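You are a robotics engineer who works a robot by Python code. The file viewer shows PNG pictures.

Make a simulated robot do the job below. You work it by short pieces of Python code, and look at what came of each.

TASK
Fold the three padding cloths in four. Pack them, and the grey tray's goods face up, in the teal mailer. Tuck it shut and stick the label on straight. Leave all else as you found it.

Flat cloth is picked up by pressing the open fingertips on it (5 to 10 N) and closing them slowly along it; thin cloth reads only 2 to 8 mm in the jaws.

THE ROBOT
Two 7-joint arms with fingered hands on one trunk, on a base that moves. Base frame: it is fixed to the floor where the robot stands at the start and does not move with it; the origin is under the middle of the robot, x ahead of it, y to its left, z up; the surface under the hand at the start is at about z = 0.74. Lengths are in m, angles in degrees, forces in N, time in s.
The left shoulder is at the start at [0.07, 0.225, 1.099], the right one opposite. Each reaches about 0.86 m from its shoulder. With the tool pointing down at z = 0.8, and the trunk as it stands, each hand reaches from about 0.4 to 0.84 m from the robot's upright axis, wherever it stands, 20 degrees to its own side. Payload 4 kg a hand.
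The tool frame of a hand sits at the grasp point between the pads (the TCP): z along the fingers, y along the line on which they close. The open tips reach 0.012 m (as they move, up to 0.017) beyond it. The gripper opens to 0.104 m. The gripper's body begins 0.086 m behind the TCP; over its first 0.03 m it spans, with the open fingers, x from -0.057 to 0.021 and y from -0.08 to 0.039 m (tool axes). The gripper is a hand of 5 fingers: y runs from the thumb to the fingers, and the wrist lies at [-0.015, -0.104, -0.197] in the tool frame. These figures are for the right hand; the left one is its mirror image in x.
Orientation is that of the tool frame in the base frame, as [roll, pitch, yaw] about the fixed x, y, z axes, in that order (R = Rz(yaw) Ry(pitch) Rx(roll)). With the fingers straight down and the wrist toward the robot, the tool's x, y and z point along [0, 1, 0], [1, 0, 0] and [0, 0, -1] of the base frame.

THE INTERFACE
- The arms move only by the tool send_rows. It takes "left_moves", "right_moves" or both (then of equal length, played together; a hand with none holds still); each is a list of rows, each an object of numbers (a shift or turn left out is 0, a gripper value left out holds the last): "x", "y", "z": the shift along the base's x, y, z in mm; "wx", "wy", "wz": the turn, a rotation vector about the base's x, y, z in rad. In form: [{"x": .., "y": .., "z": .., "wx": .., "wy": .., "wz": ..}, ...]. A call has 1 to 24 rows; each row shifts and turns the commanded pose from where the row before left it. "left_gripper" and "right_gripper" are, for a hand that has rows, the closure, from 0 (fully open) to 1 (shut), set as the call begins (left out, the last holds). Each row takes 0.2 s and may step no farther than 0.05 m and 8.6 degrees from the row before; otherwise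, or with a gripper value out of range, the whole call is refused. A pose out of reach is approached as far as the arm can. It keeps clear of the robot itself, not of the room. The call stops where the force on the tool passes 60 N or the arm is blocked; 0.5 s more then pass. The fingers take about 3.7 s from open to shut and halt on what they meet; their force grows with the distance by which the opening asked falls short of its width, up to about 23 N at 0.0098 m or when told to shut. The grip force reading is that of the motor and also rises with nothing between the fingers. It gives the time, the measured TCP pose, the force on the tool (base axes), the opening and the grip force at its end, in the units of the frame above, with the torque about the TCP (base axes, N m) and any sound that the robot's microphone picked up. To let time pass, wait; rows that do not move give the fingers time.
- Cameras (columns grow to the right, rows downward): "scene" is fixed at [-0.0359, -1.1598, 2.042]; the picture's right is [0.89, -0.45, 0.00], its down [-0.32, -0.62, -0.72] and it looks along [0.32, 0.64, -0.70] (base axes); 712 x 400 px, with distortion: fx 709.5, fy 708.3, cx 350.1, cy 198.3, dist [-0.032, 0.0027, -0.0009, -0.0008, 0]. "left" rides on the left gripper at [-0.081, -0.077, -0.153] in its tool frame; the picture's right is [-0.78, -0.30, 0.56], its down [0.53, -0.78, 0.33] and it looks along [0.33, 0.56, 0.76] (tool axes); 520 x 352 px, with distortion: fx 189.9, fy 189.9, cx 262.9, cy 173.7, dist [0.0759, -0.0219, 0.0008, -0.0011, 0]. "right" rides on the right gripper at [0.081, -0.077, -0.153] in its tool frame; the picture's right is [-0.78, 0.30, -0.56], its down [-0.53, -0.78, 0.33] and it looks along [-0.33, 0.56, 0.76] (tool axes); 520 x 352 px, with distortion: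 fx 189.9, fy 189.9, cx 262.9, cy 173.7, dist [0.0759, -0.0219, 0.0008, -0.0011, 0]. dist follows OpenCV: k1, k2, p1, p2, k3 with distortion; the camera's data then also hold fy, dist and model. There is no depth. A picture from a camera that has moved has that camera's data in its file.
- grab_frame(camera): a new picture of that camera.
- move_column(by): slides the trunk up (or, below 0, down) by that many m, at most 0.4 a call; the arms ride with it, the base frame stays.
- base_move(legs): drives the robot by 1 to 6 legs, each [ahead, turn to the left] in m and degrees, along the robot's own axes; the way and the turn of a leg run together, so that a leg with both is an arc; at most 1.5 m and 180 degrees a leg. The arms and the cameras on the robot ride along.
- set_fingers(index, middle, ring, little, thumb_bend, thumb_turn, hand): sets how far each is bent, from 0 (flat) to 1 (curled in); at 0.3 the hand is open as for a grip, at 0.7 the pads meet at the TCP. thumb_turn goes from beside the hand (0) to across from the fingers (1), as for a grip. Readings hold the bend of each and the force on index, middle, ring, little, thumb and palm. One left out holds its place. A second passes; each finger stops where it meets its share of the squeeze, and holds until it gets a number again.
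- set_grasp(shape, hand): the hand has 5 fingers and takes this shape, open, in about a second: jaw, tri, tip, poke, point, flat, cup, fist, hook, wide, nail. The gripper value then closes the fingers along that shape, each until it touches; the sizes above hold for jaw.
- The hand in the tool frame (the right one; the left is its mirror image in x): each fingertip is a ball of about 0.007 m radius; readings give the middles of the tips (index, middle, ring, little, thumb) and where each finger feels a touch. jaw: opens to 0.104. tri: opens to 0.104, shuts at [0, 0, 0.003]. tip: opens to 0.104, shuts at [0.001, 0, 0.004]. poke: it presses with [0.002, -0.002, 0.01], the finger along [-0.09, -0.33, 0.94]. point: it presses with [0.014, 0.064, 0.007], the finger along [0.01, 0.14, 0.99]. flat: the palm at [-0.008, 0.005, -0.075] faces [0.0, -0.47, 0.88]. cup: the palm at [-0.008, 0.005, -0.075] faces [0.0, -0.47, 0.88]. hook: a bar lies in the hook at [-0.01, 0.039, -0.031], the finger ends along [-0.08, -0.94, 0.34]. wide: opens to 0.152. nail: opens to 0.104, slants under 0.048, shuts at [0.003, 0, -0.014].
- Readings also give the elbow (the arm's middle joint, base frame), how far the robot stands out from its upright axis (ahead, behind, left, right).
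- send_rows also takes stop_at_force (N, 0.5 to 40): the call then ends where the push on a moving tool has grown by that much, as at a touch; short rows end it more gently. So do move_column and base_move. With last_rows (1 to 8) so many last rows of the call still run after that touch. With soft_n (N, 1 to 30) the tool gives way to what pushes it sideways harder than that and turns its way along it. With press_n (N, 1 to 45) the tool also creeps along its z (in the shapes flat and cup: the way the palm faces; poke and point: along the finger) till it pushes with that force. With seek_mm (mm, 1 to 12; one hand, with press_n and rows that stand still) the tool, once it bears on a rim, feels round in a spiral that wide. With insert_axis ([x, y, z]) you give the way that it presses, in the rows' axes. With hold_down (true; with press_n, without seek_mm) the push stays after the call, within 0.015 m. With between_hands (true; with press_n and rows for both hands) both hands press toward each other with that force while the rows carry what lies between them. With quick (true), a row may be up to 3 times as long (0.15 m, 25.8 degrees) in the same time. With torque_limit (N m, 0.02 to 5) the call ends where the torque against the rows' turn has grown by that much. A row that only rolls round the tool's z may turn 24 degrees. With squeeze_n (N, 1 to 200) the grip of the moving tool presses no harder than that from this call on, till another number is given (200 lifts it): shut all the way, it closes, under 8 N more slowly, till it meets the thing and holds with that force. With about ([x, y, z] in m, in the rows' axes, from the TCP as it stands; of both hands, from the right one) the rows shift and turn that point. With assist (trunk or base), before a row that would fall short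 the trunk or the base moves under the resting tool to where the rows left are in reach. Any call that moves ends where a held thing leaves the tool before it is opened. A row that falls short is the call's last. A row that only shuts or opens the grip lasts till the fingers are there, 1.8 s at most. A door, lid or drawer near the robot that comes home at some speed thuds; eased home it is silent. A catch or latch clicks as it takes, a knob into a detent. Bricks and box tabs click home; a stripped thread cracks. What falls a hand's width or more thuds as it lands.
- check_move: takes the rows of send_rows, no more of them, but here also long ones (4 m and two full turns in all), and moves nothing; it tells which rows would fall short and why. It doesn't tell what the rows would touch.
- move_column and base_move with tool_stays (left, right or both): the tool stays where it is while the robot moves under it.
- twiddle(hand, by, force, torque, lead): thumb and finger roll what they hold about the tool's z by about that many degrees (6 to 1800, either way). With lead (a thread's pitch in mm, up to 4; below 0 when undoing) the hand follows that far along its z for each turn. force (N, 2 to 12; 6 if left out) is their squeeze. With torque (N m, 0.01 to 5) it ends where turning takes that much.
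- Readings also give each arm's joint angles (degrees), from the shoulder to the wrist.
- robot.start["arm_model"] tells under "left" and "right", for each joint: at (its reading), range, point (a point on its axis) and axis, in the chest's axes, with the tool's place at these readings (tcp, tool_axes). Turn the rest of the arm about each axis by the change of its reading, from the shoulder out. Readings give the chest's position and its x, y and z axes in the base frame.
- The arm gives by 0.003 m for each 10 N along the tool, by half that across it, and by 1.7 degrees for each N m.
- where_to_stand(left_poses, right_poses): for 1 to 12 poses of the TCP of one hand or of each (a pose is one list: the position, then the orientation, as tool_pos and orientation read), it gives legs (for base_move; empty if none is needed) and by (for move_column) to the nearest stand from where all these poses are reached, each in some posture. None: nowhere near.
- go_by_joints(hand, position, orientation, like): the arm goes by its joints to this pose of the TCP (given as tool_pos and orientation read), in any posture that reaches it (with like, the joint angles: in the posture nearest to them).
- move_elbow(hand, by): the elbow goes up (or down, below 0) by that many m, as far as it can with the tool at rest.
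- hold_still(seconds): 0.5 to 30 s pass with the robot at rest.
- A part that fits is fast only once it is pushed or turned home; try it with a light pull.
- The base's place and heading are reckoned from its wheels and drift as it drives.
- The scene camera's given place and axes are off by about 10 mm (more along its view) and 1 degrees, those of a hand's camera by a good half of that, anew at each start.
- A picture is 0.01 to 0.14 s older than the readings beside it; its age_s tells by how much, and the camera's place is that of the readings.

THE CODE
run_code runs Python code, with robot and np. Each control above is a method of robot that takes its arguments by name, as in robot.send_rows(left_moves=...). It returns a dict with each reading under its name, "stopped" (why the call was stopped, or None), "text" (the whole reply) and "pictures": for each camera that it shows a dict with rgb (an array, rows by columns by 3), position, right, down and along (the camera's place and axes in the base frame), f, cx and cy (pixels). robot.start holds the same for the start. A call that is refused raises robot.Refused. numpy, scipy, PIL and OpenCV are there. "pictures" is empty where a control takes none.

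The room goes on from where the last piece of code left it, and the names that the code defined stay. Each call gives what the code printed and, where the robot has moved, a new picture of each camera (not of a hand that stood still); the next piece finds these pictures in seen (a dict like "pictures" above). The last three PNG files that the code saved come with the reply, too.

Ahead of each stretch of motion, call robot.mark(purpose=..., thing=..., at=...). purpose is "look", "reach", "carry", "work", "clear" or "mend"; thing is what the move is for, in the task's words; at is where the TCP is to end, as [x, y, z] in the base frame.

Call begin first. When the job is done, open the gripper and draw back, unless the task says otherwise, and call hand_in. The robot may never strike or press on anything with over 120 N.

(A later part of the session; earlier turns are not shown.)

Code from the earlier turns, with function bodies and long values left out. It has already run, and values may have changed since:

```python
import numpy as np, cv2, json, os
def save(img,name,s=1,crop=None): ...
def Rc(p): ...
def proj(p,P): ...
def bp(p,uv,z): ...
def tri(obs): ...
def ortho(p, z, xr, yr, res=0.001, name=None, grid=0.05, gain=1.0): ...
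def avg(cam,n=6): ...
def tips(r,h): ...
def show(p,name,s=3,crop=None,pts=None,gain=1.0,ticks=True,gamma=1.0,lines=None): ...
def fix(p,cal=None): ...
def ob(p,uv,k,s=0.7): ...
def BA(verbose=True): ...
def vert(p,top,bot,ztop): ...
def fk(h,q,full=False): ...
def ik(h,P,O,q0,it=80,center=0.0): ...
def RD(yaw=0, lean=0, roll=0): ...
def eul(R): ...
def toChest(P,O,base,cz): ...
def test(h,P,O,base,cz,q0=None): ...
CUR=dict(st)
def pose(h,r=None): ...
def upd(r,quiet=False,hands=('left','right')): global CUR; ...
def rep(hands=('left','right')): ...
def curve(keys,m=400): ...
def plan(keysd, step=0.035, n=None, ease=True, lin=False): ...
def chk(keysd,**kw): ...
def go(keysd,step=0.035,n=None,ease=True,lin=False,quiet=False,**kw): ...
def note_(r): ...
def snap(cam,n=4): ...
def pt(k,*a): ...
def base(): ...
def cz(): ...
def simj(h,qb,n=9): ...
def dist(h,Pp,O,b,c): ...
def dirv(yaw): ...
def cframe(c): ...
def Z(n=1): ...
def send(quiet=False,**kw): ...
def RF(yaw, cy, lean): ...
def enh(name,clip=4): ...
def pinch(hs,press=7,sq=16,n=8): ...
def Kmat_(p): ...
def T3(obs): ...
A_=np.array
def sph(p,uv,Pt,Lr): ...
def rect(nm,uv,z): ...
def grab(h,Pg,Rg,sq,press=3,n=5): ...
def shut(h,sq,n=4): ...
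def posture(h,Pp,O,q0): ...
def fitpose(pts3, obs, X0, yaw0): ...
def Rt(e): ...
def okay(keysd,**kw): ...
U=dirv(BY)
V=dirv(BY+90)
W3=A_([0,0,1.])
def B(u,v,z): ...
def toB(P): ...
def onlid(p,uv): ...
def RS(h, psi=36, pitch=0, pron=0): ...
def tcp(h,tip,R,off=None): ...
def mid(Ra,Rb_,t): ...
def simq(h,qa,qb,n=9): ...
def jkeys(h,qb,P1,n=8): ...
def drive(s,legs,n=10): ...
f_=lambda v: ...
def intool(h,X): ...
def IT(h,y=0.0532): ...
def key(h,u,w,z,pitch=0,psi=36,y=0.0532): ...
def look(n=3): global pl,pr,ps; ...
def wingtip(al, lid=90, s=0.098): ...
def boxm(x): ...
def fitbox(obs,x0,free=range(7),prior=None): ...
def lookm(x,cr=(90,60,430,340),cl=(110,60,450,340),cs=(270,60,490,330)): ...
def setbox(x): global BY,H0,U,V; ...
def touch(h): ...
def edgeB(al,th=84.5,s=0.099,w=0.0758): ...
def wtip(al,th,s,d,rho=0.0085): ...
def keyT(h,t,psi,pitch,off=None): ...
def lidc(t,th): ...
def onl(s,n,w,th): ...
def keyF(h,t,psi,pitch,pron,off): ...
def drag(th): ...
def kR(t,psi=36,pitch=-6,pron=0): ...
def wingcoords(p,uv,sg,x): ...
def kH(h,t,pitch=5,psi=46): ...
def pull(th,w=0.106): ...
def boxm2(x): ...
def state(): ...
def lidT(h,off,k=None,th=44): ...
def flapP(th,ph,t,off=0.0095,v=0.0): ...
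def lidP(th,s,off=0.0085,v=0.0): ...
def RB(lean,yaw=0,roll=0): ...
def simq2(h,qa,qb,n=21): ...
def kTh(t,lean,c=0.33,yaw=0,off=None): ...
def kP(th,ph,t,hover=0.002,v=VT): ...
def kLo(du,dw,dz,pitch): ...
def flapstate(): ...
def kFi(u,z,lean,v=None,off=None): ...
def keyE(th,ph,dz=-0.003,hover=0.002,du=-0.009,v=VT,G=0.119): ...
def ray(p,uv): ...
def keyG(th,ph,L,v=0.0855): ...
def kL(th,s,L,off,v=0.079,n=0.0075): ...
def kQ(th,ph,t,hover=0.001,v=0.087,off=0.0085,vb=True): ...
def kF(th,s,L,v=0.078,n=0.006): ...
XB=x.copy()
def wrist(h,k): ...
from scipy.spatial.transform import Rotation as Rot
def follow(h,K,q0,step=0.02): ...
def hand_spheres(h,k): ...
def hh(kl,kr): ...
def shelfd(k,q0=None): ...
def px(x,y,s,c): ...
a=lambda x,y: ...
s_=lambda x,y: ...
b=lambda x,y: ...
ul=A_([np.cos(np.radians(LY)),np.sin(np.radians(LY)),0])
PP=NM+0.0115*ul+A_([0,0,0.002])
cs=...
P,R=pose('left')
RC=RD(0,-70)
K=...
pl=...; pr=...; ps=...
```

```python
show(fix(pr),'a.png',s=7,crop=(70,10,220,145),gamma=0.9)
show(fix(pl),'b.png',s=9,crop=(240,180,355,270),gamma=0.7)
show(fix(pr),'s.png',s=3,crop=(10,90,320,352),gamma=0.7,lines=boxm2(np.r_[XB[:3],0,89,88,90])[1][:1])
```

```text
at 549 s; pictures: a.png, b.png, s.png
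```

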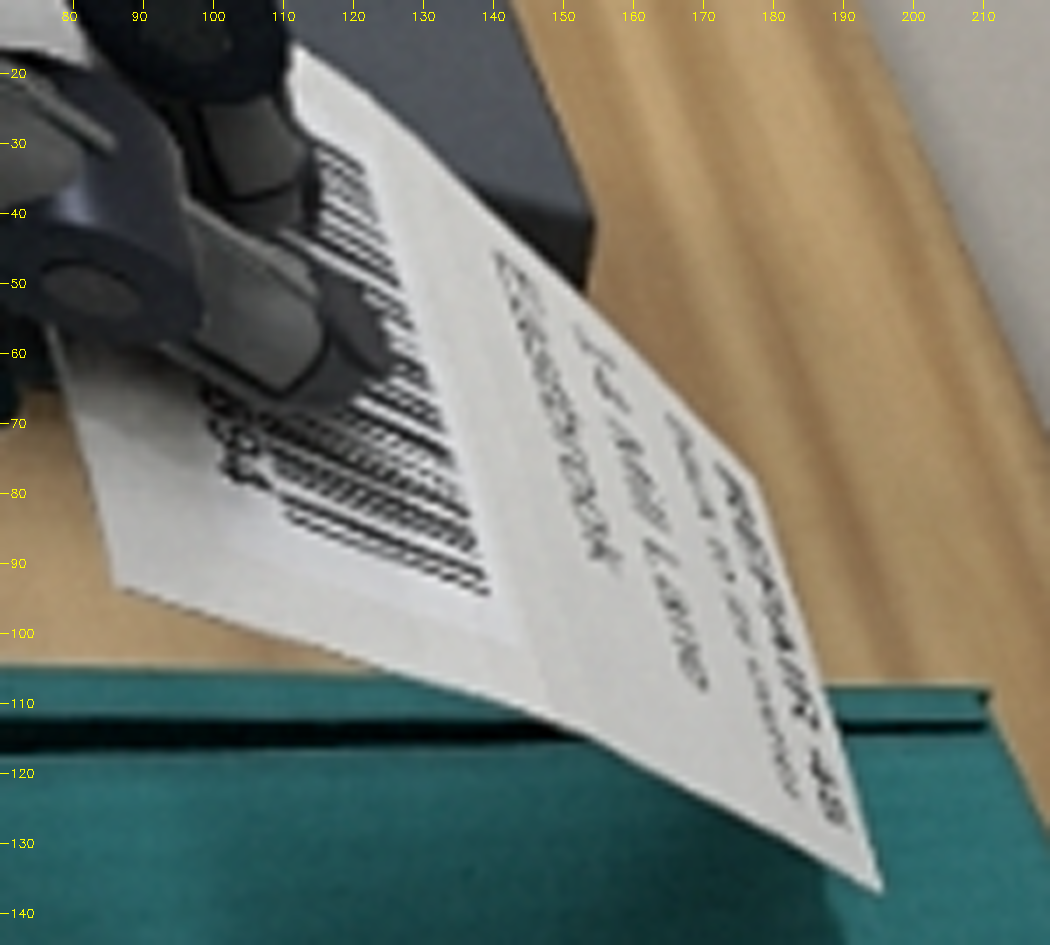

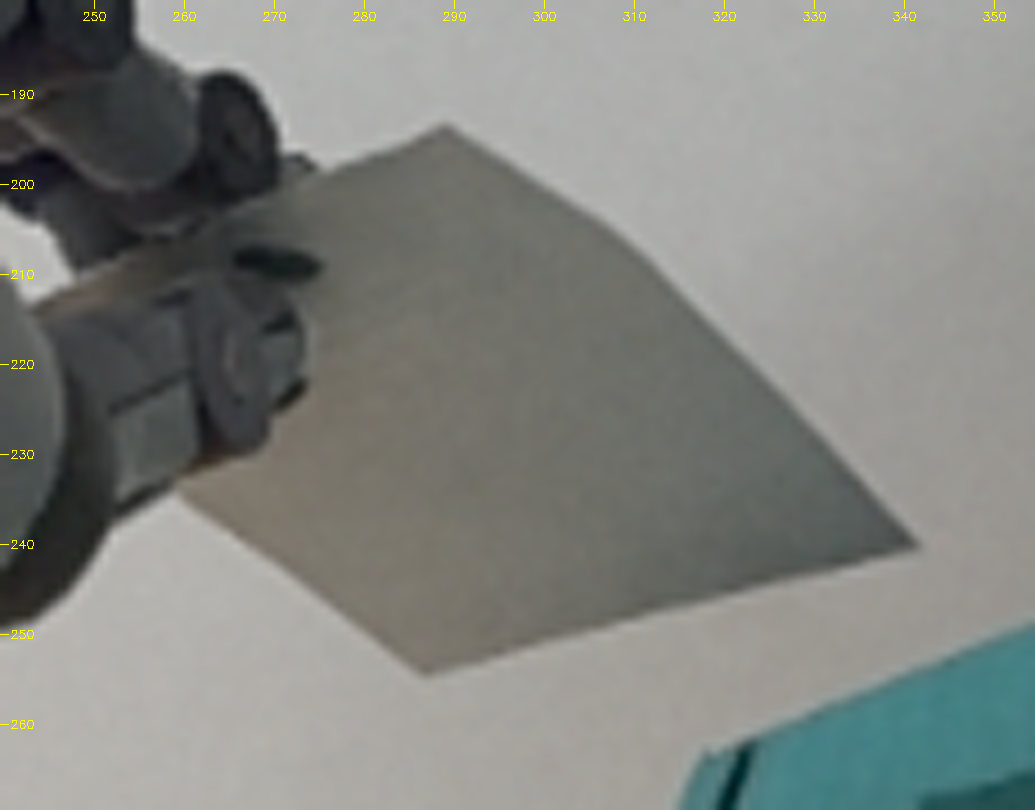

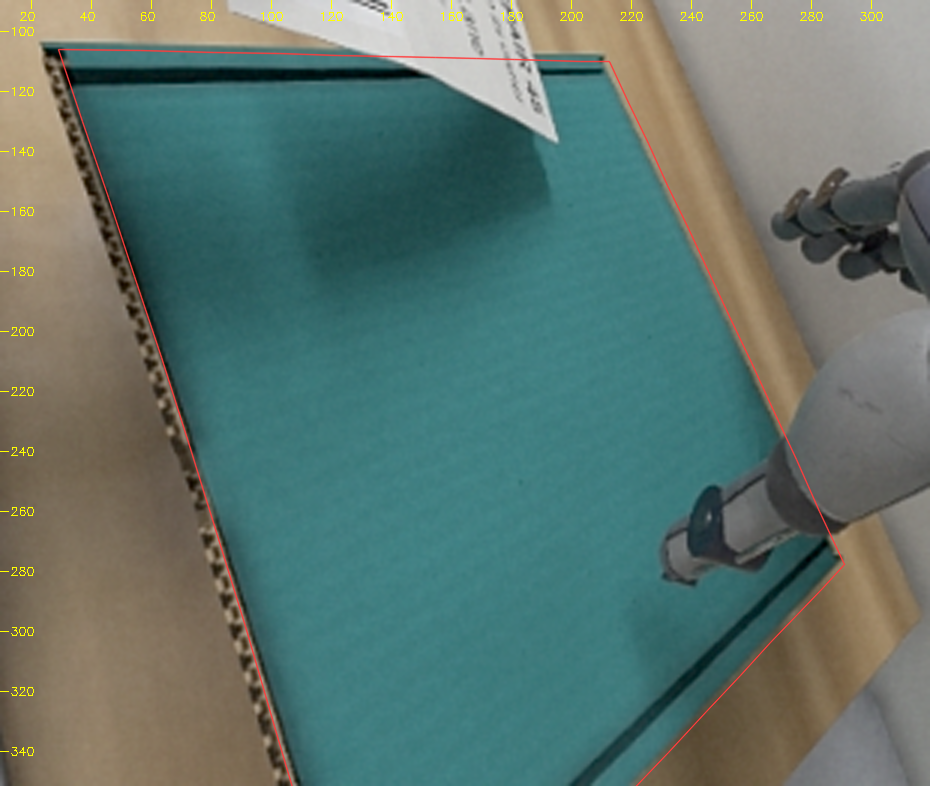

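```python
a=lambda x,y:px(x,y,7,(70,10)); b=lambda x,y:px(x,y,9,(240,180)); c3=lambda x,y:px(x,y,3,(10,90))
O=dict(NR=[(pr,a(115,585)),(pl,b(446,124))],FR=[(pr,a(884,895)),(pl,b(923,547))],FL=[(pr,a(757,477)),(pl,b(425,678))],K1=[(pr,a(553,720)),(pl,b(622,232))])
Q={}
for k,o in O.items():
    X,e=T3(o); Q[k]=X; print(k,X,e)
ax=Q['FL']-Q['FR']; print('far edge',np.linalg.norm(ax),'yaw',np.degrees(np.arctan2(-ax[0],ax[1])),'roll',np.degrees(np.arcsin(ax[2]/np.linalg.norm(ax))))
print('seg',np.linalg.norm(Q['K1']-Q['NR']),np.linalg.norm(Q['FR']-Q['K1']))
n=np.cross(Q['K1']-Q['NR'],Q['FR']-Q['K1']); n/=np.linalg.norm(n); print('side plane normal',n)
# box rim from the right camera
pts={k:bp(fix(pr),[c3(*uv)],0.904)[0] for k,uv in dict(FL=(42,43),BL=(606,55),BR=(843,561),Ff=(281,785),Rf=(634,785)).items()}
for k,v in pts.items(): print(k,v.round(4))
ang=lambda d:np.degrees(np.arctan2(d[1],d[0]))
print(ang(pts['BL']-pts['FL']),ang(pts['BL']-pts['BR'])-90,ang(pts['FL']-pts['Ff'])-90,ang(pts['BR']-pts['Rf']),np.linalg.norm(pts['BL']-pts['FL']),np.linalg.norm(pts['BL']-pts['BR']))
```

```text
NR [ 0.4702 -0.1107  0.9995] [0.0009, 0.0009]
FR [ 0.5611 -0.111   0.9335] [0.0006, 0.0006]
FL [ 0.5687 -0.0364  0.9431] [0.0004, 0.0004]
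K1 [ 0.5038 -0.1122  0.9839] [0.0012, 0.0012]
far edge 0.07559814812546667 yaw -5.817034219027372 roll 7.295530766095967
seg 0.037075193863282806 0.0763209669750063
side plane normal [0.11573777 0.98112053 0.15494283]
FL [ 0.4445 -0.0466  0.904 ]
BL [ 0.6262 -0.0493  0.904 ]
BR [ 0.6195 -0.3184  0.904 ]
Ff [ 0.4403 -0.2549  0.904 ]
Rf [ 0.5092 -0.3165  0.904 ]
-0.8552597484634406 -1.4070473701587503 -1.1675806379921596 -0.9684865922222785 0.18163304772653782 0.2691810371328145
at 549 s; pictures: none, as the robot has not moved
```

```python
cen=(pts['FL']+pts['BR'])/2; yw=-1.1
XB[2]=yw; XB[:2]=cen[:2]+0.0895*A_([np.cos(np.radians(yw)),np.sin(np.radians(yw))]); XB[3]=0; XB[6]=90; setbox(XB); print(XB[:3])
def align(a,b):
    a=a/np.linalg.norm(a); v=np.cross(a,b); return Rot.from_rotvec(v/np.linalg.norm(v)*np.arcsin(np.linalg.norm(v))).as_matrix()
P,R=pose('left'); axm=0.7*ax/np.linalg.norm(ax)+0.3*n
Rf=align(axm,V); FM=(Q['FL']+Q['FR'])/2
RL2=Rf@R; off=Rf@(FM-P); print('far mid rel',off@U,off@V,off[2])
UF=-0.031
kH2=(B(UF,0,0.917)-off,RL2); print(toB(kH2[0]),wrist('left',kH2))
Pr,Rr=pose('right'); kR2=(B(-0.035,-0.03,0.982),RB(6,40))
KL=[(0.5*(P+kH2[0])+A_([0,0,0.004]),mid(R,RL2,0.6)),kH2]; KR=[(0.4*Pr+0.6*kR2[0],kR2[1]),kR2]
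print(hh(kH2,kR2),shelfd(kR2))
if okay({'left':KL,'right':KR},n=12):
    robot.mark(purpose='carry',thing='label',at=kH2[0].round(3).tolist())
    r=go({'left':KL,'right':KR},n=12,right_gripper=0.88)
    state()
    pl=snap('left'); ps=snap('scene'); pr=snap('right')
    tgt=[B(UF,0.038,0.904),B(UF,-0.038,0.904),B(UF-0.115,-0.038,0.904),B(UF-0.115,0.038,0.904),B(UF,0.038,0.904)]
    show(fix(pl),'b.png',s=6,crop=(220,160,390,300),gamma=0.7); show(fix(pr),'a.png',s=3,crop=(0,60,340,352),gamma=0.8,lines=[tgt,boxm2(XB)[1][0]]); show(fix(pr),'s.png',s=6,crop=(80,130,260,280),gamma=0.9)
```

```text
[ 0.62153061 -0.18420487 -1.1       ]
far mid rel 0.08037840954437842 0.0013445793353034008 -0.06238560238971195
[[-0.1114 -0.0013  0.9794]] [ 0.28909916 -0.19213362  0.94918946]
(np.float64(0.046), (np.int64(2), np.int64(6))) (np.float64(0.039), array([ 57.,  15., -58.,  63.,  60., -50., -12.]), 38, array([ 0.22, -0.45,  1.16]))
12 rows: every row is in reach

t 554.3 stopped None base [-0.0814, -0.1032, -7.9] cz 1.3298 {}
  left [0.51, -0.183, 0.9797] [110.3, 8.1, 94.9] F [0.7, 0.2, -0.2] w 0.0 gf 7.7 ff [5.1, 2.5, 0.1, 0.1, 7.1, 0.1] q [14.2, -4.3, -47.7, 68.3, 75.2, 66.3, -63.9] el [0.11, 0.054, 1.015]
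  right [0.5856, -0.214, 0.9813] [174.3, -0.2, 129.2] F [-0.8, -0.5, -0.8] w 0.0141 gf 0.1 ff [0.0, 0.0, 0.0, 0.1, 0.0, 0.1] q [69.0, 18.8, -82.4, 63.1, 75.7, -39.1, -5.2] el [0.241, -0.468, 1.218]
  >> left_touch: [[-0.0079, -0.0034, 0.0038], [0.0093, 0.0002, 0.0022], -, -, [-0.0011, -0.0021, 0.0027]] | left joints allow a turn about the tool's z of: [60.0, 0.0] | right joints allow a turn about the tool's z of: [120.0, -40.0]
left ff [5.1, 2.5, 0.1, 0.1, 7.1, 0.1] bend [0.7, 0.7, 1.0, 1.0, 0.69, 1.0] touch [[-0.1083, -0.0091, 0.9764], [-0.1104, 0.0084, 0.9778], None, None, [-0.1096, -0.0022, 0.977]] 
   tips [[-0.106, -0.009, 0.982], [-0.108, 0.009, 0.983], [-0.177, 0.02, 0.996], [-0.184, 0.03, 0.994], [-0.111, -0.003, 0.971]]
right ff [0.0, 0.0, 0.0, 0.1, 0.0, 0.1] bend [0.66, 0.65, 0.65, 0.65, 0.64, 1.0] touch [None, None, None, None, None] 
   tips [[-0.029, -0.017, 0.979], [-0.018, -0.03, 0.979], [-0.007, -0.042, 0.982], [0.003, -0.052, 0.995], [-0.046, -0.04, 0.976]]
at 554 s; pictures: scene, right, left, b.png, a.png, s.png
```

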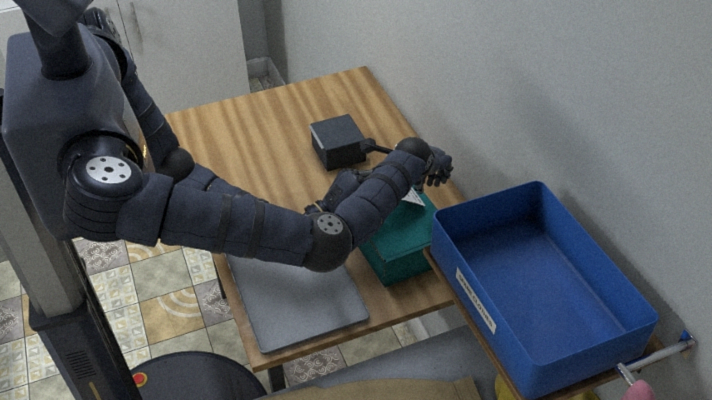

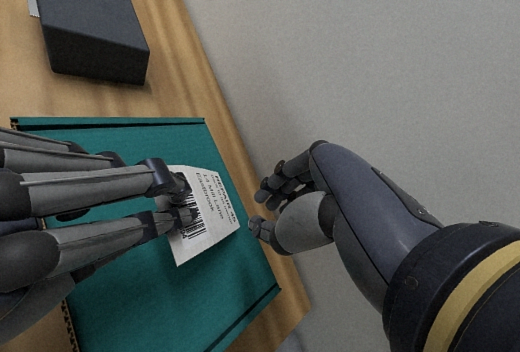

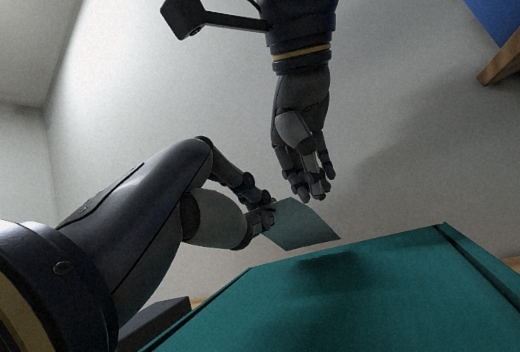

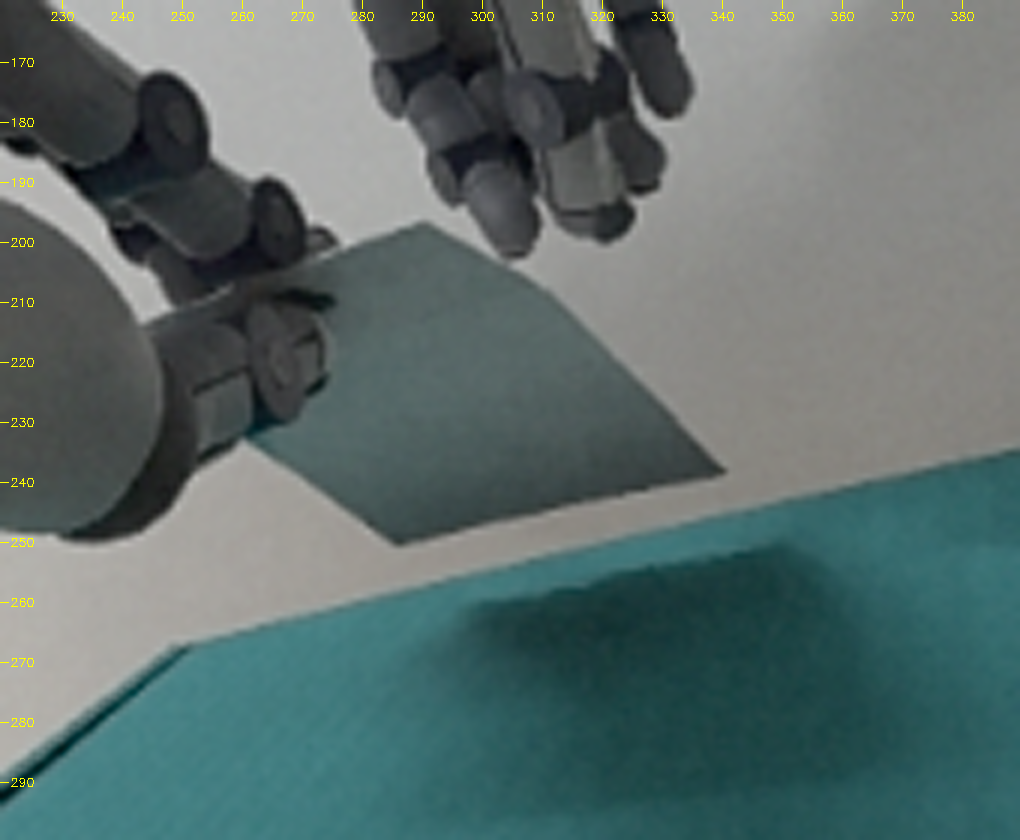

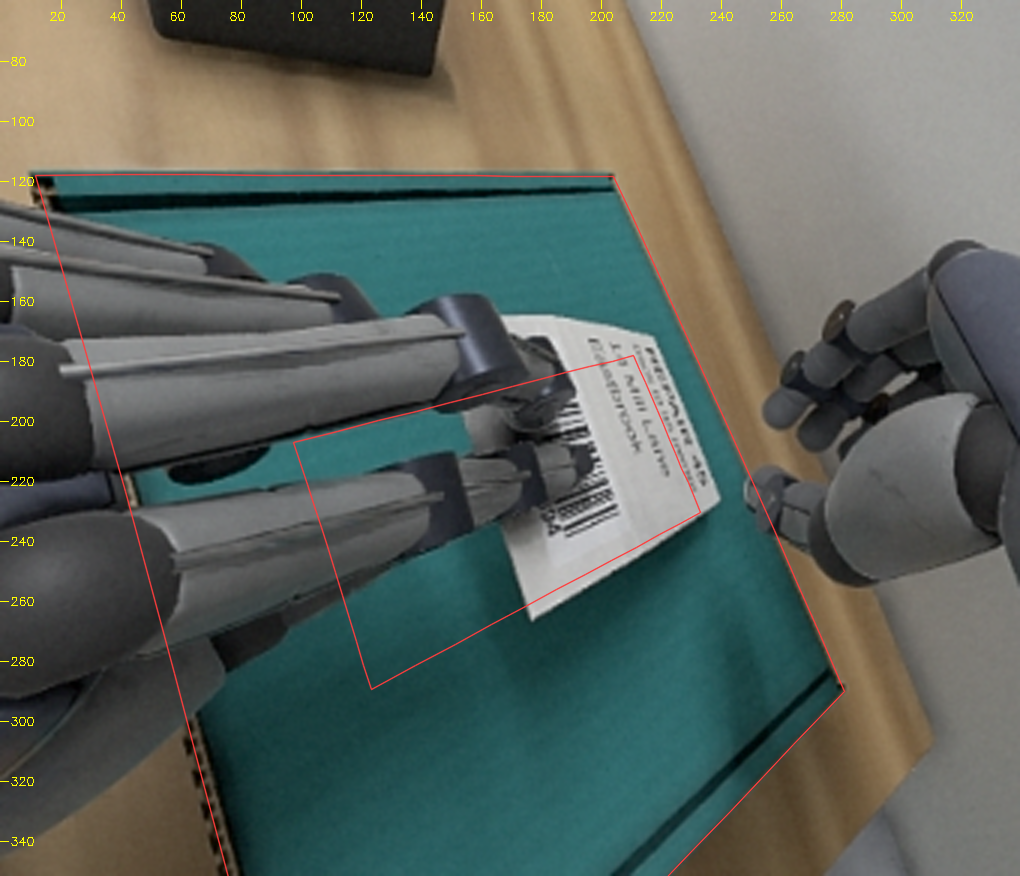

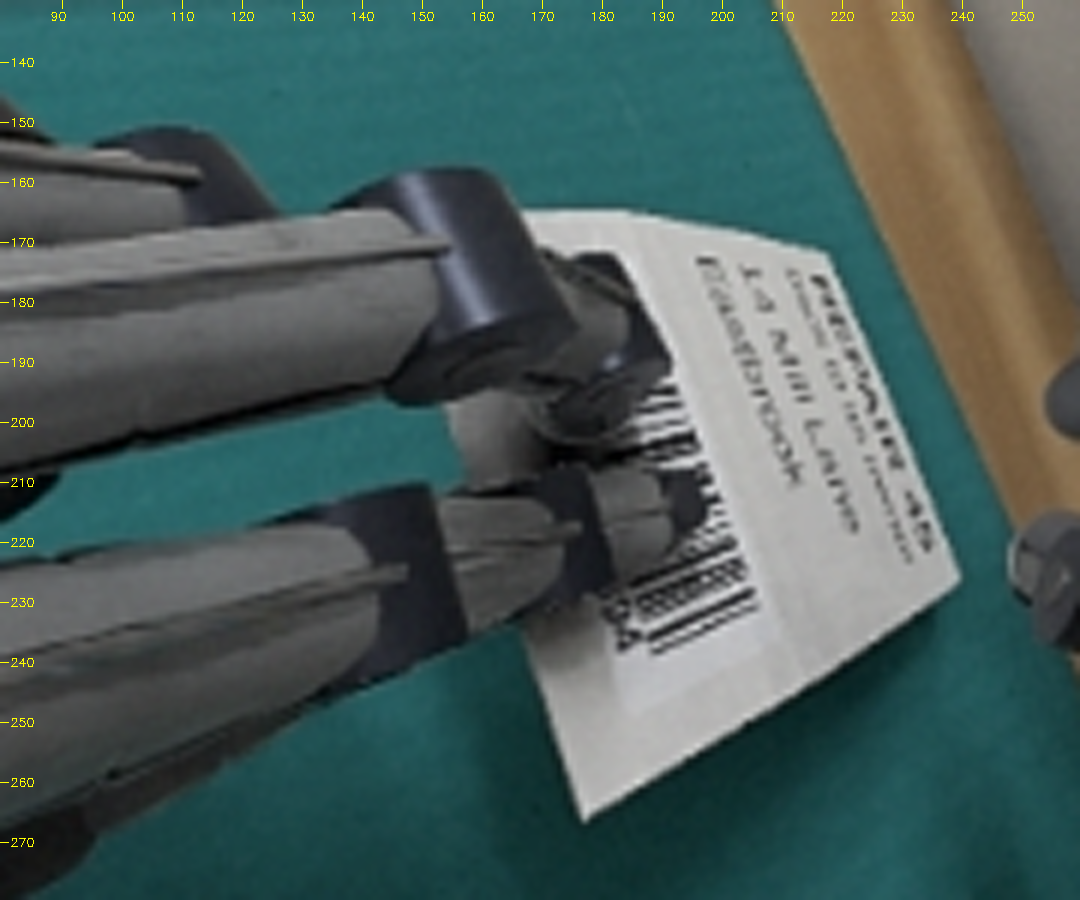

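```python
a=lambda x,y:px(x,y,6,(80,130)); b=lambda x,y:px(x,y,6,(220,160)); c3=lambda x,y:px(x,y,3,(0,60))
O=dict(NR=[(pr,a(583,826)),(pl,b(425,221))],FR=[(pr,a(962,580)),(pl,b(729,471))],FL=[(pr,a(828,252)),(pl,b(397,547))])
Q={}
for k,o in O.items():
    X,e=T3(o); Q[k]=X; print(k,toB(X),e)
ax=toB(Q['FL'])[0]-toB(Q['FR'])[0]; print('far edge',np.linalg.norm(ax),'yaw',np.degrees(np.arctan2(-ax[0],ax[1])),'roll',np.degrees(np.arcsin(ax[2]/np.linalg.norm(ax))))
print('side yaw',np.degrees(np.arctan2((toB(Q['FR'])-toB(Q['NR']))[0,1],(toB(Q['FR'])-toB(Q['NR']))[0,0])))
# cross axis from the near and far edges in the right camera alone (vanishing point), box edges likewise
def pln(p,u1,u2): r_=ray(fix(p),[u1,u2]); n=np.cross(r_[0],r_[1]); return n/np.linalg.norm(n)
def hdir(n): d=np.cross(n,[0,0,1]); d/=np.linalg.norm(d); d*=np.sign(d@V); return np.degrees(np.arctan2(-d@U,d@V))
n1=pln(pr,a(583,826),a(445,400)); n2=pln(pr,a(962,580),a(828,252)); n3=pln(pl,b(729,471),b(397,547)); n4=pln(pl,b(425,221),b(145,327))
d=np.linalg.svd(A_([n1,n2,n3,n4]))[2][-1]; d*=np.sign(d@V); print('axis',np.degrees(np.arctan2(-d@U,d@V)),np.degrees(np.arcsin(d[2])),A_([n1,n2,n3,n4])@d)
print('if level: near',hdir(n1),'far',hdir(n2),'hinge',hdir(pln(pr,c3(612,174),c3(843,688))),'front',hdir(pln(pr,c3(30,172),c3(227,875))))
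nb=pln(pl,b(175,647),b(1019,450)); print('hinge left cam tilt',np.degrees(np.arcsin(nb@V)))
```

```text
NR [[-0.1233 -0.0382  0.9812]] [0.0003, 0.0003]
FR [[-0.0293 -0.0369  0.9203]] [0.0002, 0.0002]
FL [[-0.0282  0.039   0.9217]] [0.0, 0.0]
far edge 0.07592087986845251 yaw -0.8303154862580112 roll 1.0566083821826548
side yaw 0.7923379276704224
axis -1.1701541308916754 1.3296839111645262 [-0.00593076  0.00497163  0.00568938 -0.00674069]
if level: near -1.8513978471724066 far -1.659937298699368 hinge 0.03071027195385392 front 0.17409901446226664
hinge left cam tilt 0.12085420821090796
at 554 s; pictures: none, as the robot has not moved
```

```python
P,R=pose('left')
a_=A_([np.sin(np.radians(1.0)),1,np.sin(np.radians(1.1))]); Rf=align(a_[0]*U+a_[1]*V+a_[2]*W3,V); RL3=Rf@R
FM=(Q['FL']+Q['FR'])/2; off=Rf@(FM-P); print(off@U,off@V,off[2])
UF=-0.030; F0=B(UF,0,0.905); v0=-(off@V)
KL=[(F0-off+A_([0,0,0.005]),RL3),(F0-off,RL3)]+[(B(UF-h_,v0,0.905+d_),RL3) for h_,d_ in((0.089,0.048),(0.0943,0.036),(0.097,0.025))]
Rl=R; c=Rl.T@(A_(fix(pl)['position'])-P)
for nm,uv in(('IP',(265,219)),('MCP',(240,232)),('then',(215,218))):
    d=Rl.T@ray(fix(pl),uv)[0]; q=c+d*(-0.002-c[0])/d[0]; print(nm,q.round(3),toB(KL[-1][0]+RL3@q))
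print(wrist('left',KL[-1]))
if okay({'left':KL},step=0.007):
    robot.mark(purpose='carry',thing='label',at=KL[-1][0].round(3).tolist())
    r=go({'left':KL},step=0.007)
    state()
    pl=snap('left'); ps=snap('scene'); pr=snap('right')
    tgt=[B(UF,0.038,0.905),B(UF,-0.038,0.905),B(UF-0.115,-0.038,0.905),B(UF-0.115,0.038,0.905),B(UF,0.038,0.905)]
    show(fix(pl),'b.png',s=5,crop=(180,130,390,300),gamma=0.7); show(fix(pr),'a.png',s=3,crop=(0,60,340,352),gamma=0.8,lines=[tgt,boxm2(XB)[1][0]]); show(fix(pr),'s.png',s=6,crop=(90,150,260,300),gamma=0.9)
```

```text
0.0827395810305699 0.0023064674325128007 -0.05874122861218098
IP [-0.002 -0.011 -0.005] [[-0.135  -0.0067  0.9219]]
MCP [-0.002 -0.028 -0.045] [[-0.1785 -0.0122  0.9204]]
then [-0.002 -0.021 -0.067] [[-0.1965 -0.0122  0.9342]]
[ 0.27372423 -0.19668575  0.89926438]
9 rows: every row is in reach

t 556.6 stopped None base [-0.0814, -0.1032, -7.9] cz 1.3298 {}
  left [0.4949, -0.1836, 0.9304] [110.5, 8.6, 95.8] F [-0.3, -1.2, 2.9] w 0.0 gf 8.6 ff [5.0, 2.3, 0.1, 0.0, 7.0, 0.0] q [21.5, -2.2, -65.0, 56.8, 88.3, 80.5, -56.2] el [0.146, 0.058, 1.027]
  >> left_touch: [[-0.0071, -0.0023, 0.0042], [0.0104, 0.0005, 0.0023], -, -, [-0.0011, -0.0022, 0.0028]] | left joints allow a turn about the tool's z of: [110.0, -10.0]
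left ff [5.0, 2.3, 0.1, 0.0, 7.0, 0.0] bend [0.7, 0.7, 1.0, 1.0, 0.69, 1.0] touch [[-0.1226, -0.009, 0.9279], [-0.1255, 0.0086, 0.9285], None, None, [-0.1246, -0.0031, 0.9276]] 
   tips [[-0.121, -0.01, 0.932], [-0.123, 0.008, 0.933], [-0.192, 0.018, 0.946], [-0.199, 0.028, 0.944], [-0.126, -0.004, 0.922]]
right ff [0.0, 0.0, 0.0, 0.0, 0.0, 0.1] bend [0.66, 0.65, 0.65, 0.65, 0.64, 1.0] touch [None, None, None, None, None] 
   tips [[-0.03, -0.017, 0.979], [-0.018, -0.03, 0.979], [-0.007, -0.042, 0.982], [0.003, -0.052, 0.995], [-0.046, -0.04, 0.976]]
at 557 s; pictures: scene, left, b.png, a.png, s.png
```

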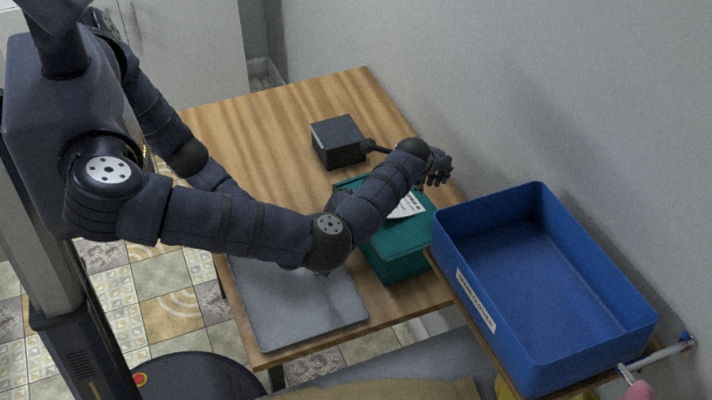

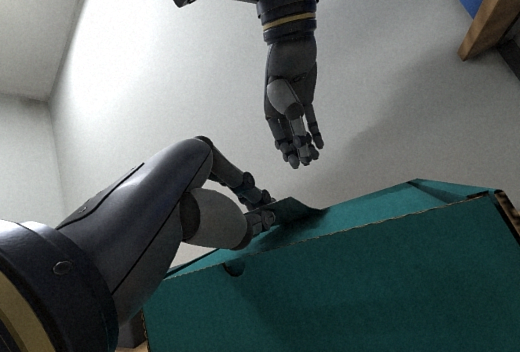

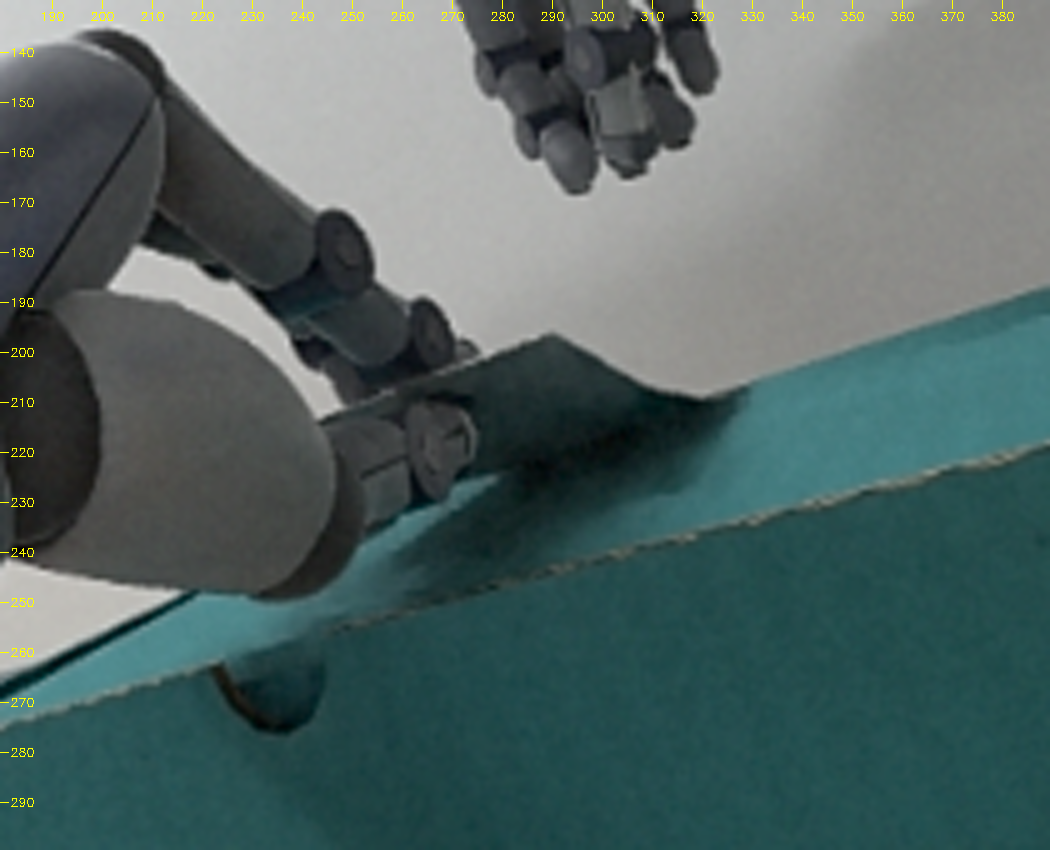

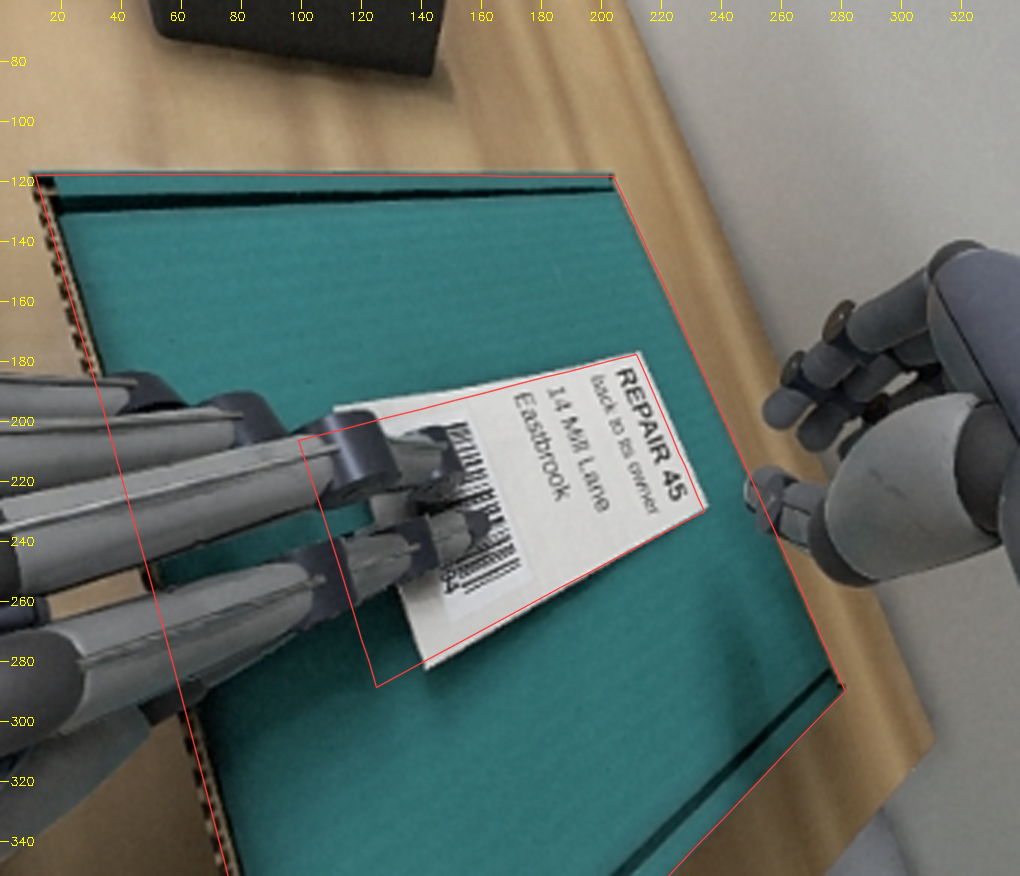

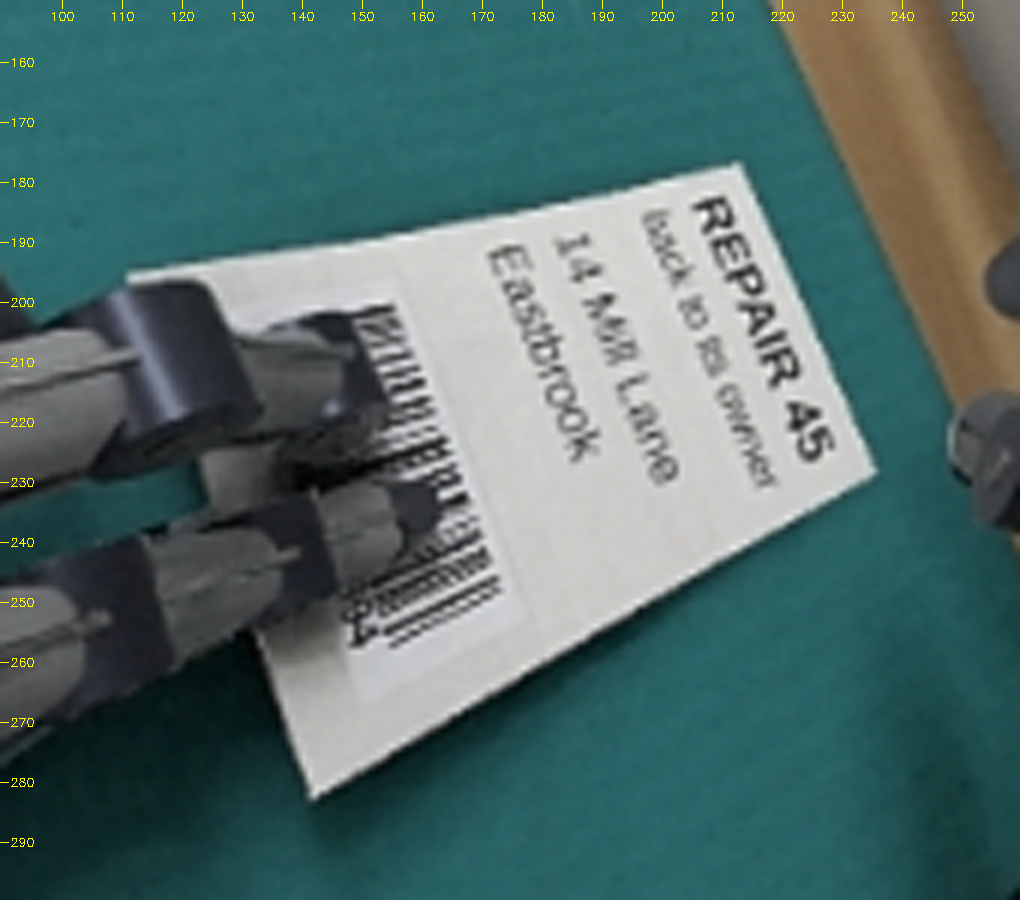

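```python
a=lambda x,y:px(x,y,6,(90,150))
e=toB(bp(fix(pr),[a(740,161),a(879,470)],0.905)); d=e[0]-e[1]; print(e,'yaw',np.degrees(np.arctan2(-d[0],d[1])),np.linalg.norm(d))
RPn=RB(1.5,42); kp=(B(-0.050,0.003,0.9165),RPn)
print(toB(kp[0]+A_(CUR['right_fingertips'])@RPn.T), hh(pose('left'),kp), shelfd(kp))
K=[(B(-0.044,-0.008,0.950),mid(pose('right')[1],RPn,0.7)),(B(-0.050,0.003,0.927),RPn)]
if abs(np.degrees(np.arctan2(-d[0],d[1])))<1.5 and okay({'right':K+[kp]},step=0.015):
    robot.mark(purpose='work',thing='label',at=kp[0].round(3).tolist())
    r=go({'right':K},step=0.016,quiet=True)
    r=go({'right':[(kp[0]-A_([0,0,0.004]),RPn)]},n=5,ease=False,stop_at_force=8)
    state()
    pl=snap('left'); pr=snap('right')
    show(fix(pl),'b.png',s=5,crop=(180,130,390,300),gamma=0.7); show(fix(pr),'a.png',s=3,crop=(0,60,340,352),gamma=0.8,lines=[tgt,boxm2(XB)[1][0]])
```

```text
[[-0.0275  0.0391  0.905 ]
 [-0.0263 -0.0369  0.905 ]] yaw 0.904595033732687 0.07600947309381904
[[-0.0446  0.0164  0.9133]
 [-0.0325  0.0034  0.9128]
 [-0.0213 -0.0078  0.9165]
 [-0.0099 -0.0172  0.929 ]
 [-0.0607 -0.0068  0.9126]] (np.float64(0.027), (np.int64(0), np.int64(6))) (np.float64(0.077), array([ 54.,   8., -60.,  54.,  58., -48., -15.]), 31, array([ 0.22, -0.4 ,  1.15]))
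7 rows: every row is in reach

t 560.3 stopped stopped in row 5 (right hand): the force on the tool changed by as much as was asked; the commanded pose now lies on the row's line, as far along as the tool got base [-0.0814, -0.1032, -7.9] cz 1.3299 {}
  right [0.5721, -0.1804, 0.9179] [178.4, 0.1, 130.8] F [0.1, 0.1, 2.8] w 0.0106 gf 0.0 ff [0.1, 0.0, 0.0, 0.1, 2.4, 0.1] q [64.6, 11.1, -83.9, 54.3, 73.7, -38.1, -7.5] el [0.246, -0.425, 1.192]
  >> left_touch: [[-0.0069, -0.0036, 0.0041], [0.0101, 0.0, 0.0033], -, -, [-0.0014, -0.002, 0.0028]] | right_touch: [-, -, -, -, [0.0042, -0.0182, 0.0124]] | right joints allow a turn about the tool's z of: [100.0, -30.0] | stopped in row 5 (right hand): the force on the tool changed by as much as was asked; the commanded pose now lies on the row's line, as far along as the tool got
left ff [4.9, 2.1, 0.0, 0.0, 7.0, 0.1] bend [0.7, 0.71, 1.0, 1.0, 0.7, 1.0] touch [[-0.1234, -0.0091, 0.9267], [-0.1249, 0.0082, 0.9277], None, None, [-0.1247, -0.0035, 0.9278]] 
   tips [[-0.121, -0.01, 0.932], [-0.124, 0.008, 0.933], [-0.193, 0.018, 0.946], [-0.199, 0.028, 0.944], [-0.127, -0.004, 0.922]]
right ff [0.1, 0.0, 0.0, 0.1, 2.4, 0.1] bend [0.66, 0.65, 0.65, 0.65, 0.66, 1.0] touch [None, None, None, None, [-0.0656, -0.006, 0.905]] 
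   tips [[-0.044, 0.016, 0.915], [-0.032, 0.003, 0.914], [-0.021, -0.008, 0.918], [-0.01, -0.017, 0.93], [-0.06, -0.006, 0.914]]
at 560 s; pictures: scene, right, b.png, a.png
```

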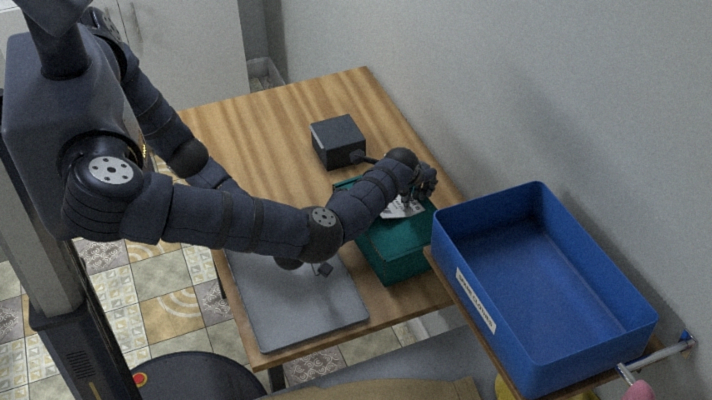

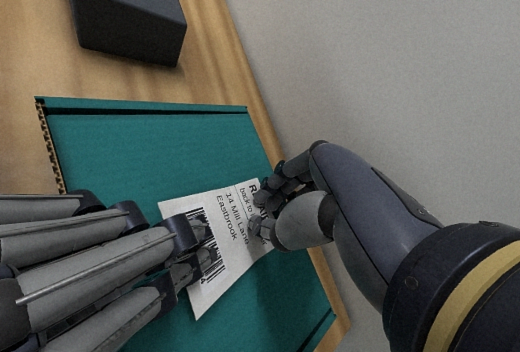

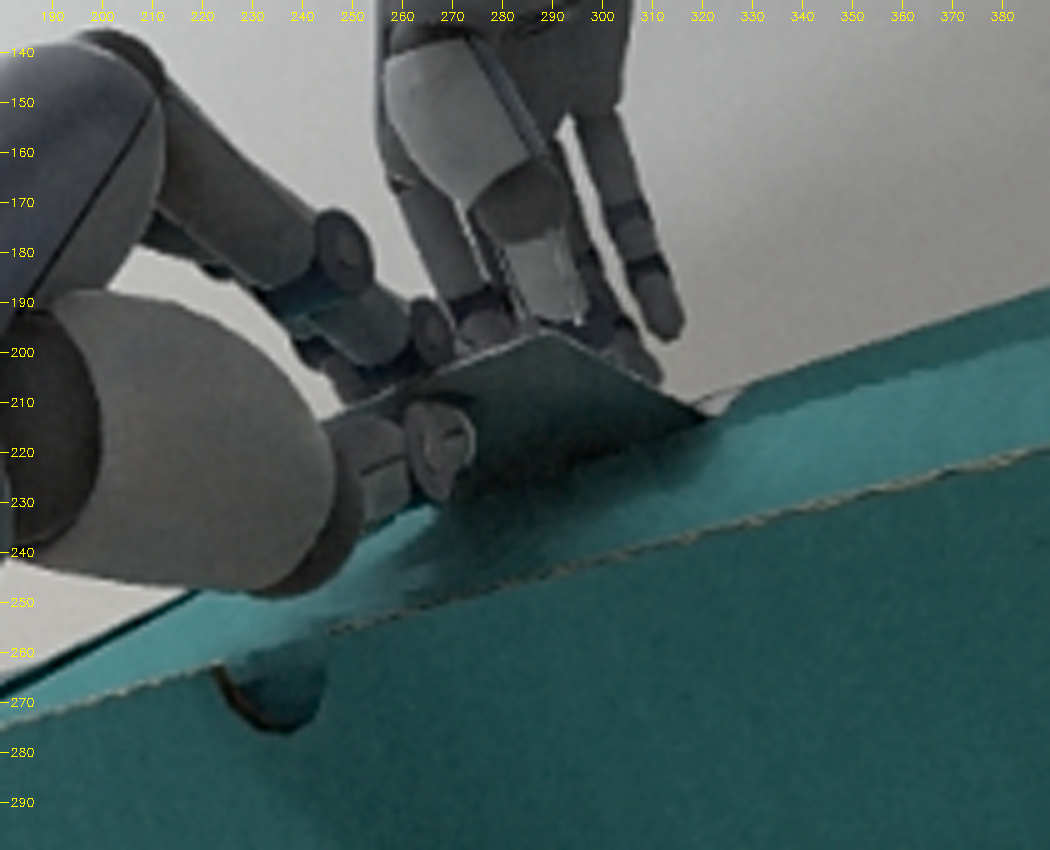

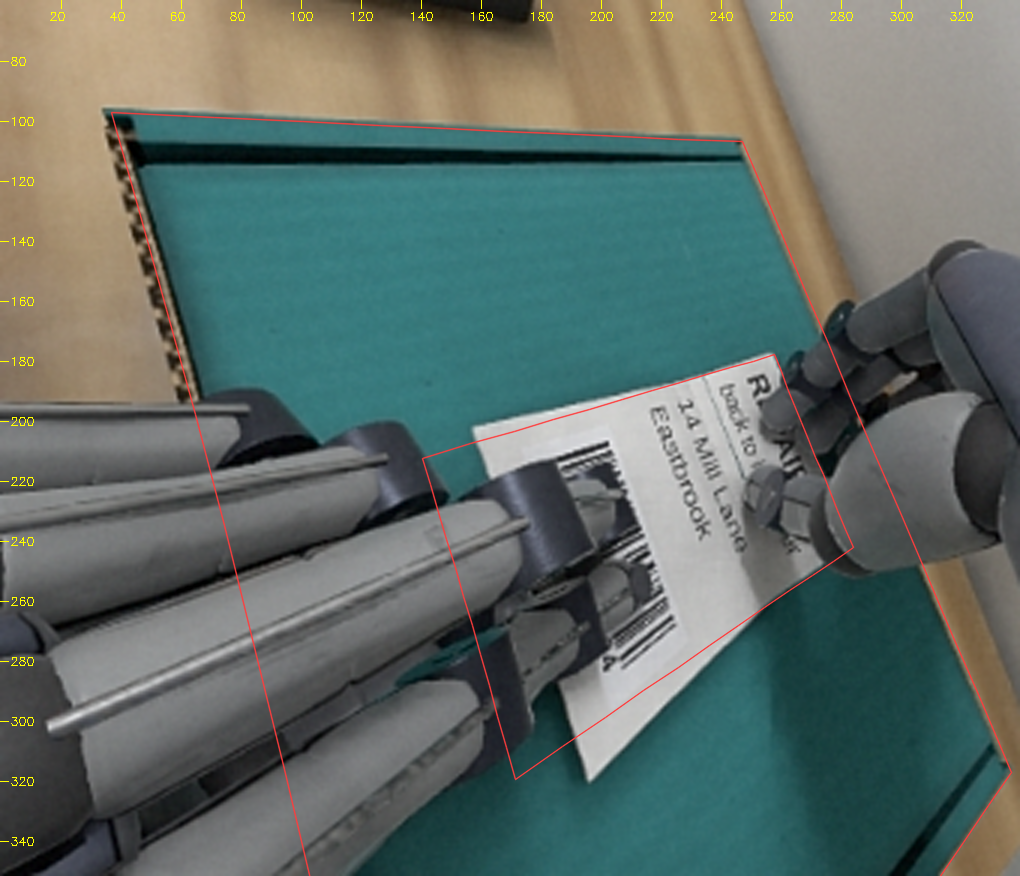

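```python
robot.mark(purpose='work',thing='label',at=pose('right')[0].round(3).tolist())
r=send(right_moves=Z(6),press_n=9,hold_down=True)
state()
P,R=pose('left')
K=[(P-0.012*U+A_([0,0,0.001]),R),(P-0.035*U+A_([0,0,0.003]),R)]
robot.mark(purpose='clear',thing='label',at=K[-1][0].round(3).tolist())
r=upd(robot.set_fingers(index=0.55,middle=0.55,hand='left'),True); state()
r=go({'left':K},n=5)
state()
pl=snap('left'); pr=snap('right')
show(fix(pl),'b.png',s=5,crop=(180,130,390,300),gamma=0.7); show(fix(pr),'a.png',s=3,crop=(0,60,340,352),gamma=0.8,lines=[tgt,boxm2(XB)[1][0]])
```

```text
t 562.1 stopped None base [-0.0814, -0.1032, -7.9] cz 1.3299 {}
  right [0.5722, -0.1795, 0.9179] [178.4, 0.1, 130.8] F [-0.9, -0.9, 9.6] w 0.0109 gf 0.0 ff [0.0, 0.0, 0.1, 0.0, 9.2, 0.0] q [64.6, 10.8, -83.7, 53.8, 73.8, -38.1, -7.9] el [0.246, -0.423, 1.191]
  >> left_mean force: [2.31, -0.53, 1.35] | left_touch: [[-0.008, -0.0029, 0.0036], [0.01, 0.0006, 0.0042], -, -, [-0.0014, -0.0013, 0.0033]] | right_mean force: [-0.81, -0.81, 8.22] | right_still pressing with: 9 | right_touch: [-, -, -, -, [0.0026, -0.0183, 0.013]] | right joints allow a turn about the tool's z of: [100.0, -30.0]
left ff [5.0, 2.6, 0.0, 0.0, 7.2, 0.1] bend [0.69, 0.7, 1.0, 1.0, 0.7, 1.0] touch [[-0.1235, -0.0098, 0.928], [-0.1239, 0.0085, 0.9283], None, None, [-0.124, -0.003, 0.9286]] 
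   tips [[-0.121, -0.01, 0.932], [-0.124, 0.008, 0.934], [-0.193, 0.018, 0.947], [-0.199, 0.028, 0.945], [-0.126, -0.004, 0.924]]
right ff [0.0, 0.0, 0.1, 0.0, 9.2, 0.0] bend [0.66, 0.65, 0.65, 0.65, 0.66, 1.0] touch [None, None, None, None, [-0.0645, -0.0063, 0.9044]] 
   tips [[-0.044, 0.017, 0.915], [-0.032, 0.005, 0.914], [-0.021, -0.007, 0.918], [-0.009, -0.016, 0.93], [-0.06, -0.005, 0.914]]
left ff [0.1, 0.0, 0.0, 0.0, 1.0, 0.1] bend [0.63, 0.64, 1.0, 1.0, 0.7, 1.0] touch [None, None, None, None, [-0.1253, -0.0023, 0.9288]] 
   tips [[-0.118, -0.007, 0.94], [-0.121, 0.01, 0.942], [-0.193, 0.018, 0.947], [-0.2, 0.028, 0.945], [-0.128, -0.003, 0.923]]
right ff [0.1, 0.2, 0.1, 0.1, 8.0, 0.0] bend [0.66, 0.65, 0.65, 0.65, 0.65, 1.0] touch [None, None, None, None, [-0.0649, -0.006, 0.9044]] 
   tips [[-0.044, 0.016, 0.914], [-0.032, 0.004, 0.914], [-0.021, -0.008, 0.917], [-0.01, -0.017, 0.93], [-0.06, -0.006, 0.914]]
t 565.8 stopped None base [-0.0814, -0.1032, -7.9] cz 1.3296 {}
  left [0.4609, -0.1832, 0.9334] [110.5, 8.7, 95.7] F [0.3, 0.4, 2.0] w 0.0166 gf 0.0 ff [0.1, 0.0, 0.0, 0.1, 0.0, 0.0] q [19.6, 0.2, -69.5, 63.0, 90.3, 84.7, -59.5] el [0.137, 0.073, 1.021]
  >> right_still pressing with: 9 | right_touch: [-, -, -, -, [0.0026, -0.0162, 0.0114]] | left joints allow a turn about the tool's z of: [110.0, -10.0]
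left ff [0.1, 0.0, 0.0, 0.1, 0.0, 0.0] bend [0.55, 0.55, 1.0, 1.0, 0.7, 1.0] touch [None, None, None, None, None] 
   tips [[-0.146, -0.003, 0.952], [-0.149, 0.014, 0.954], [-0.226, 0.018, 0.949], [-0.233, 0.028, 0.947], [-0.161, -0.003, 0.925]]
right ff [0.1, 0.0, 0.1, 0.0, 10.4, 0.0] bend [0.66, 0.65, 0.65, 0.65, 0.65, 1.0] touch [None, None, None, None, [-0.063, -0.0046, 0.9056]] 
   tips [[-0.044, 0.017, 0.914], [-0.032, 0.006, 0.914], [-0.021, -0.007, 0.918], [-0.01, -0.016, 0.93], [-0.059, -0.006, 0.915]]
at 566 s; pictures: scene, left, b.png, a.png
```

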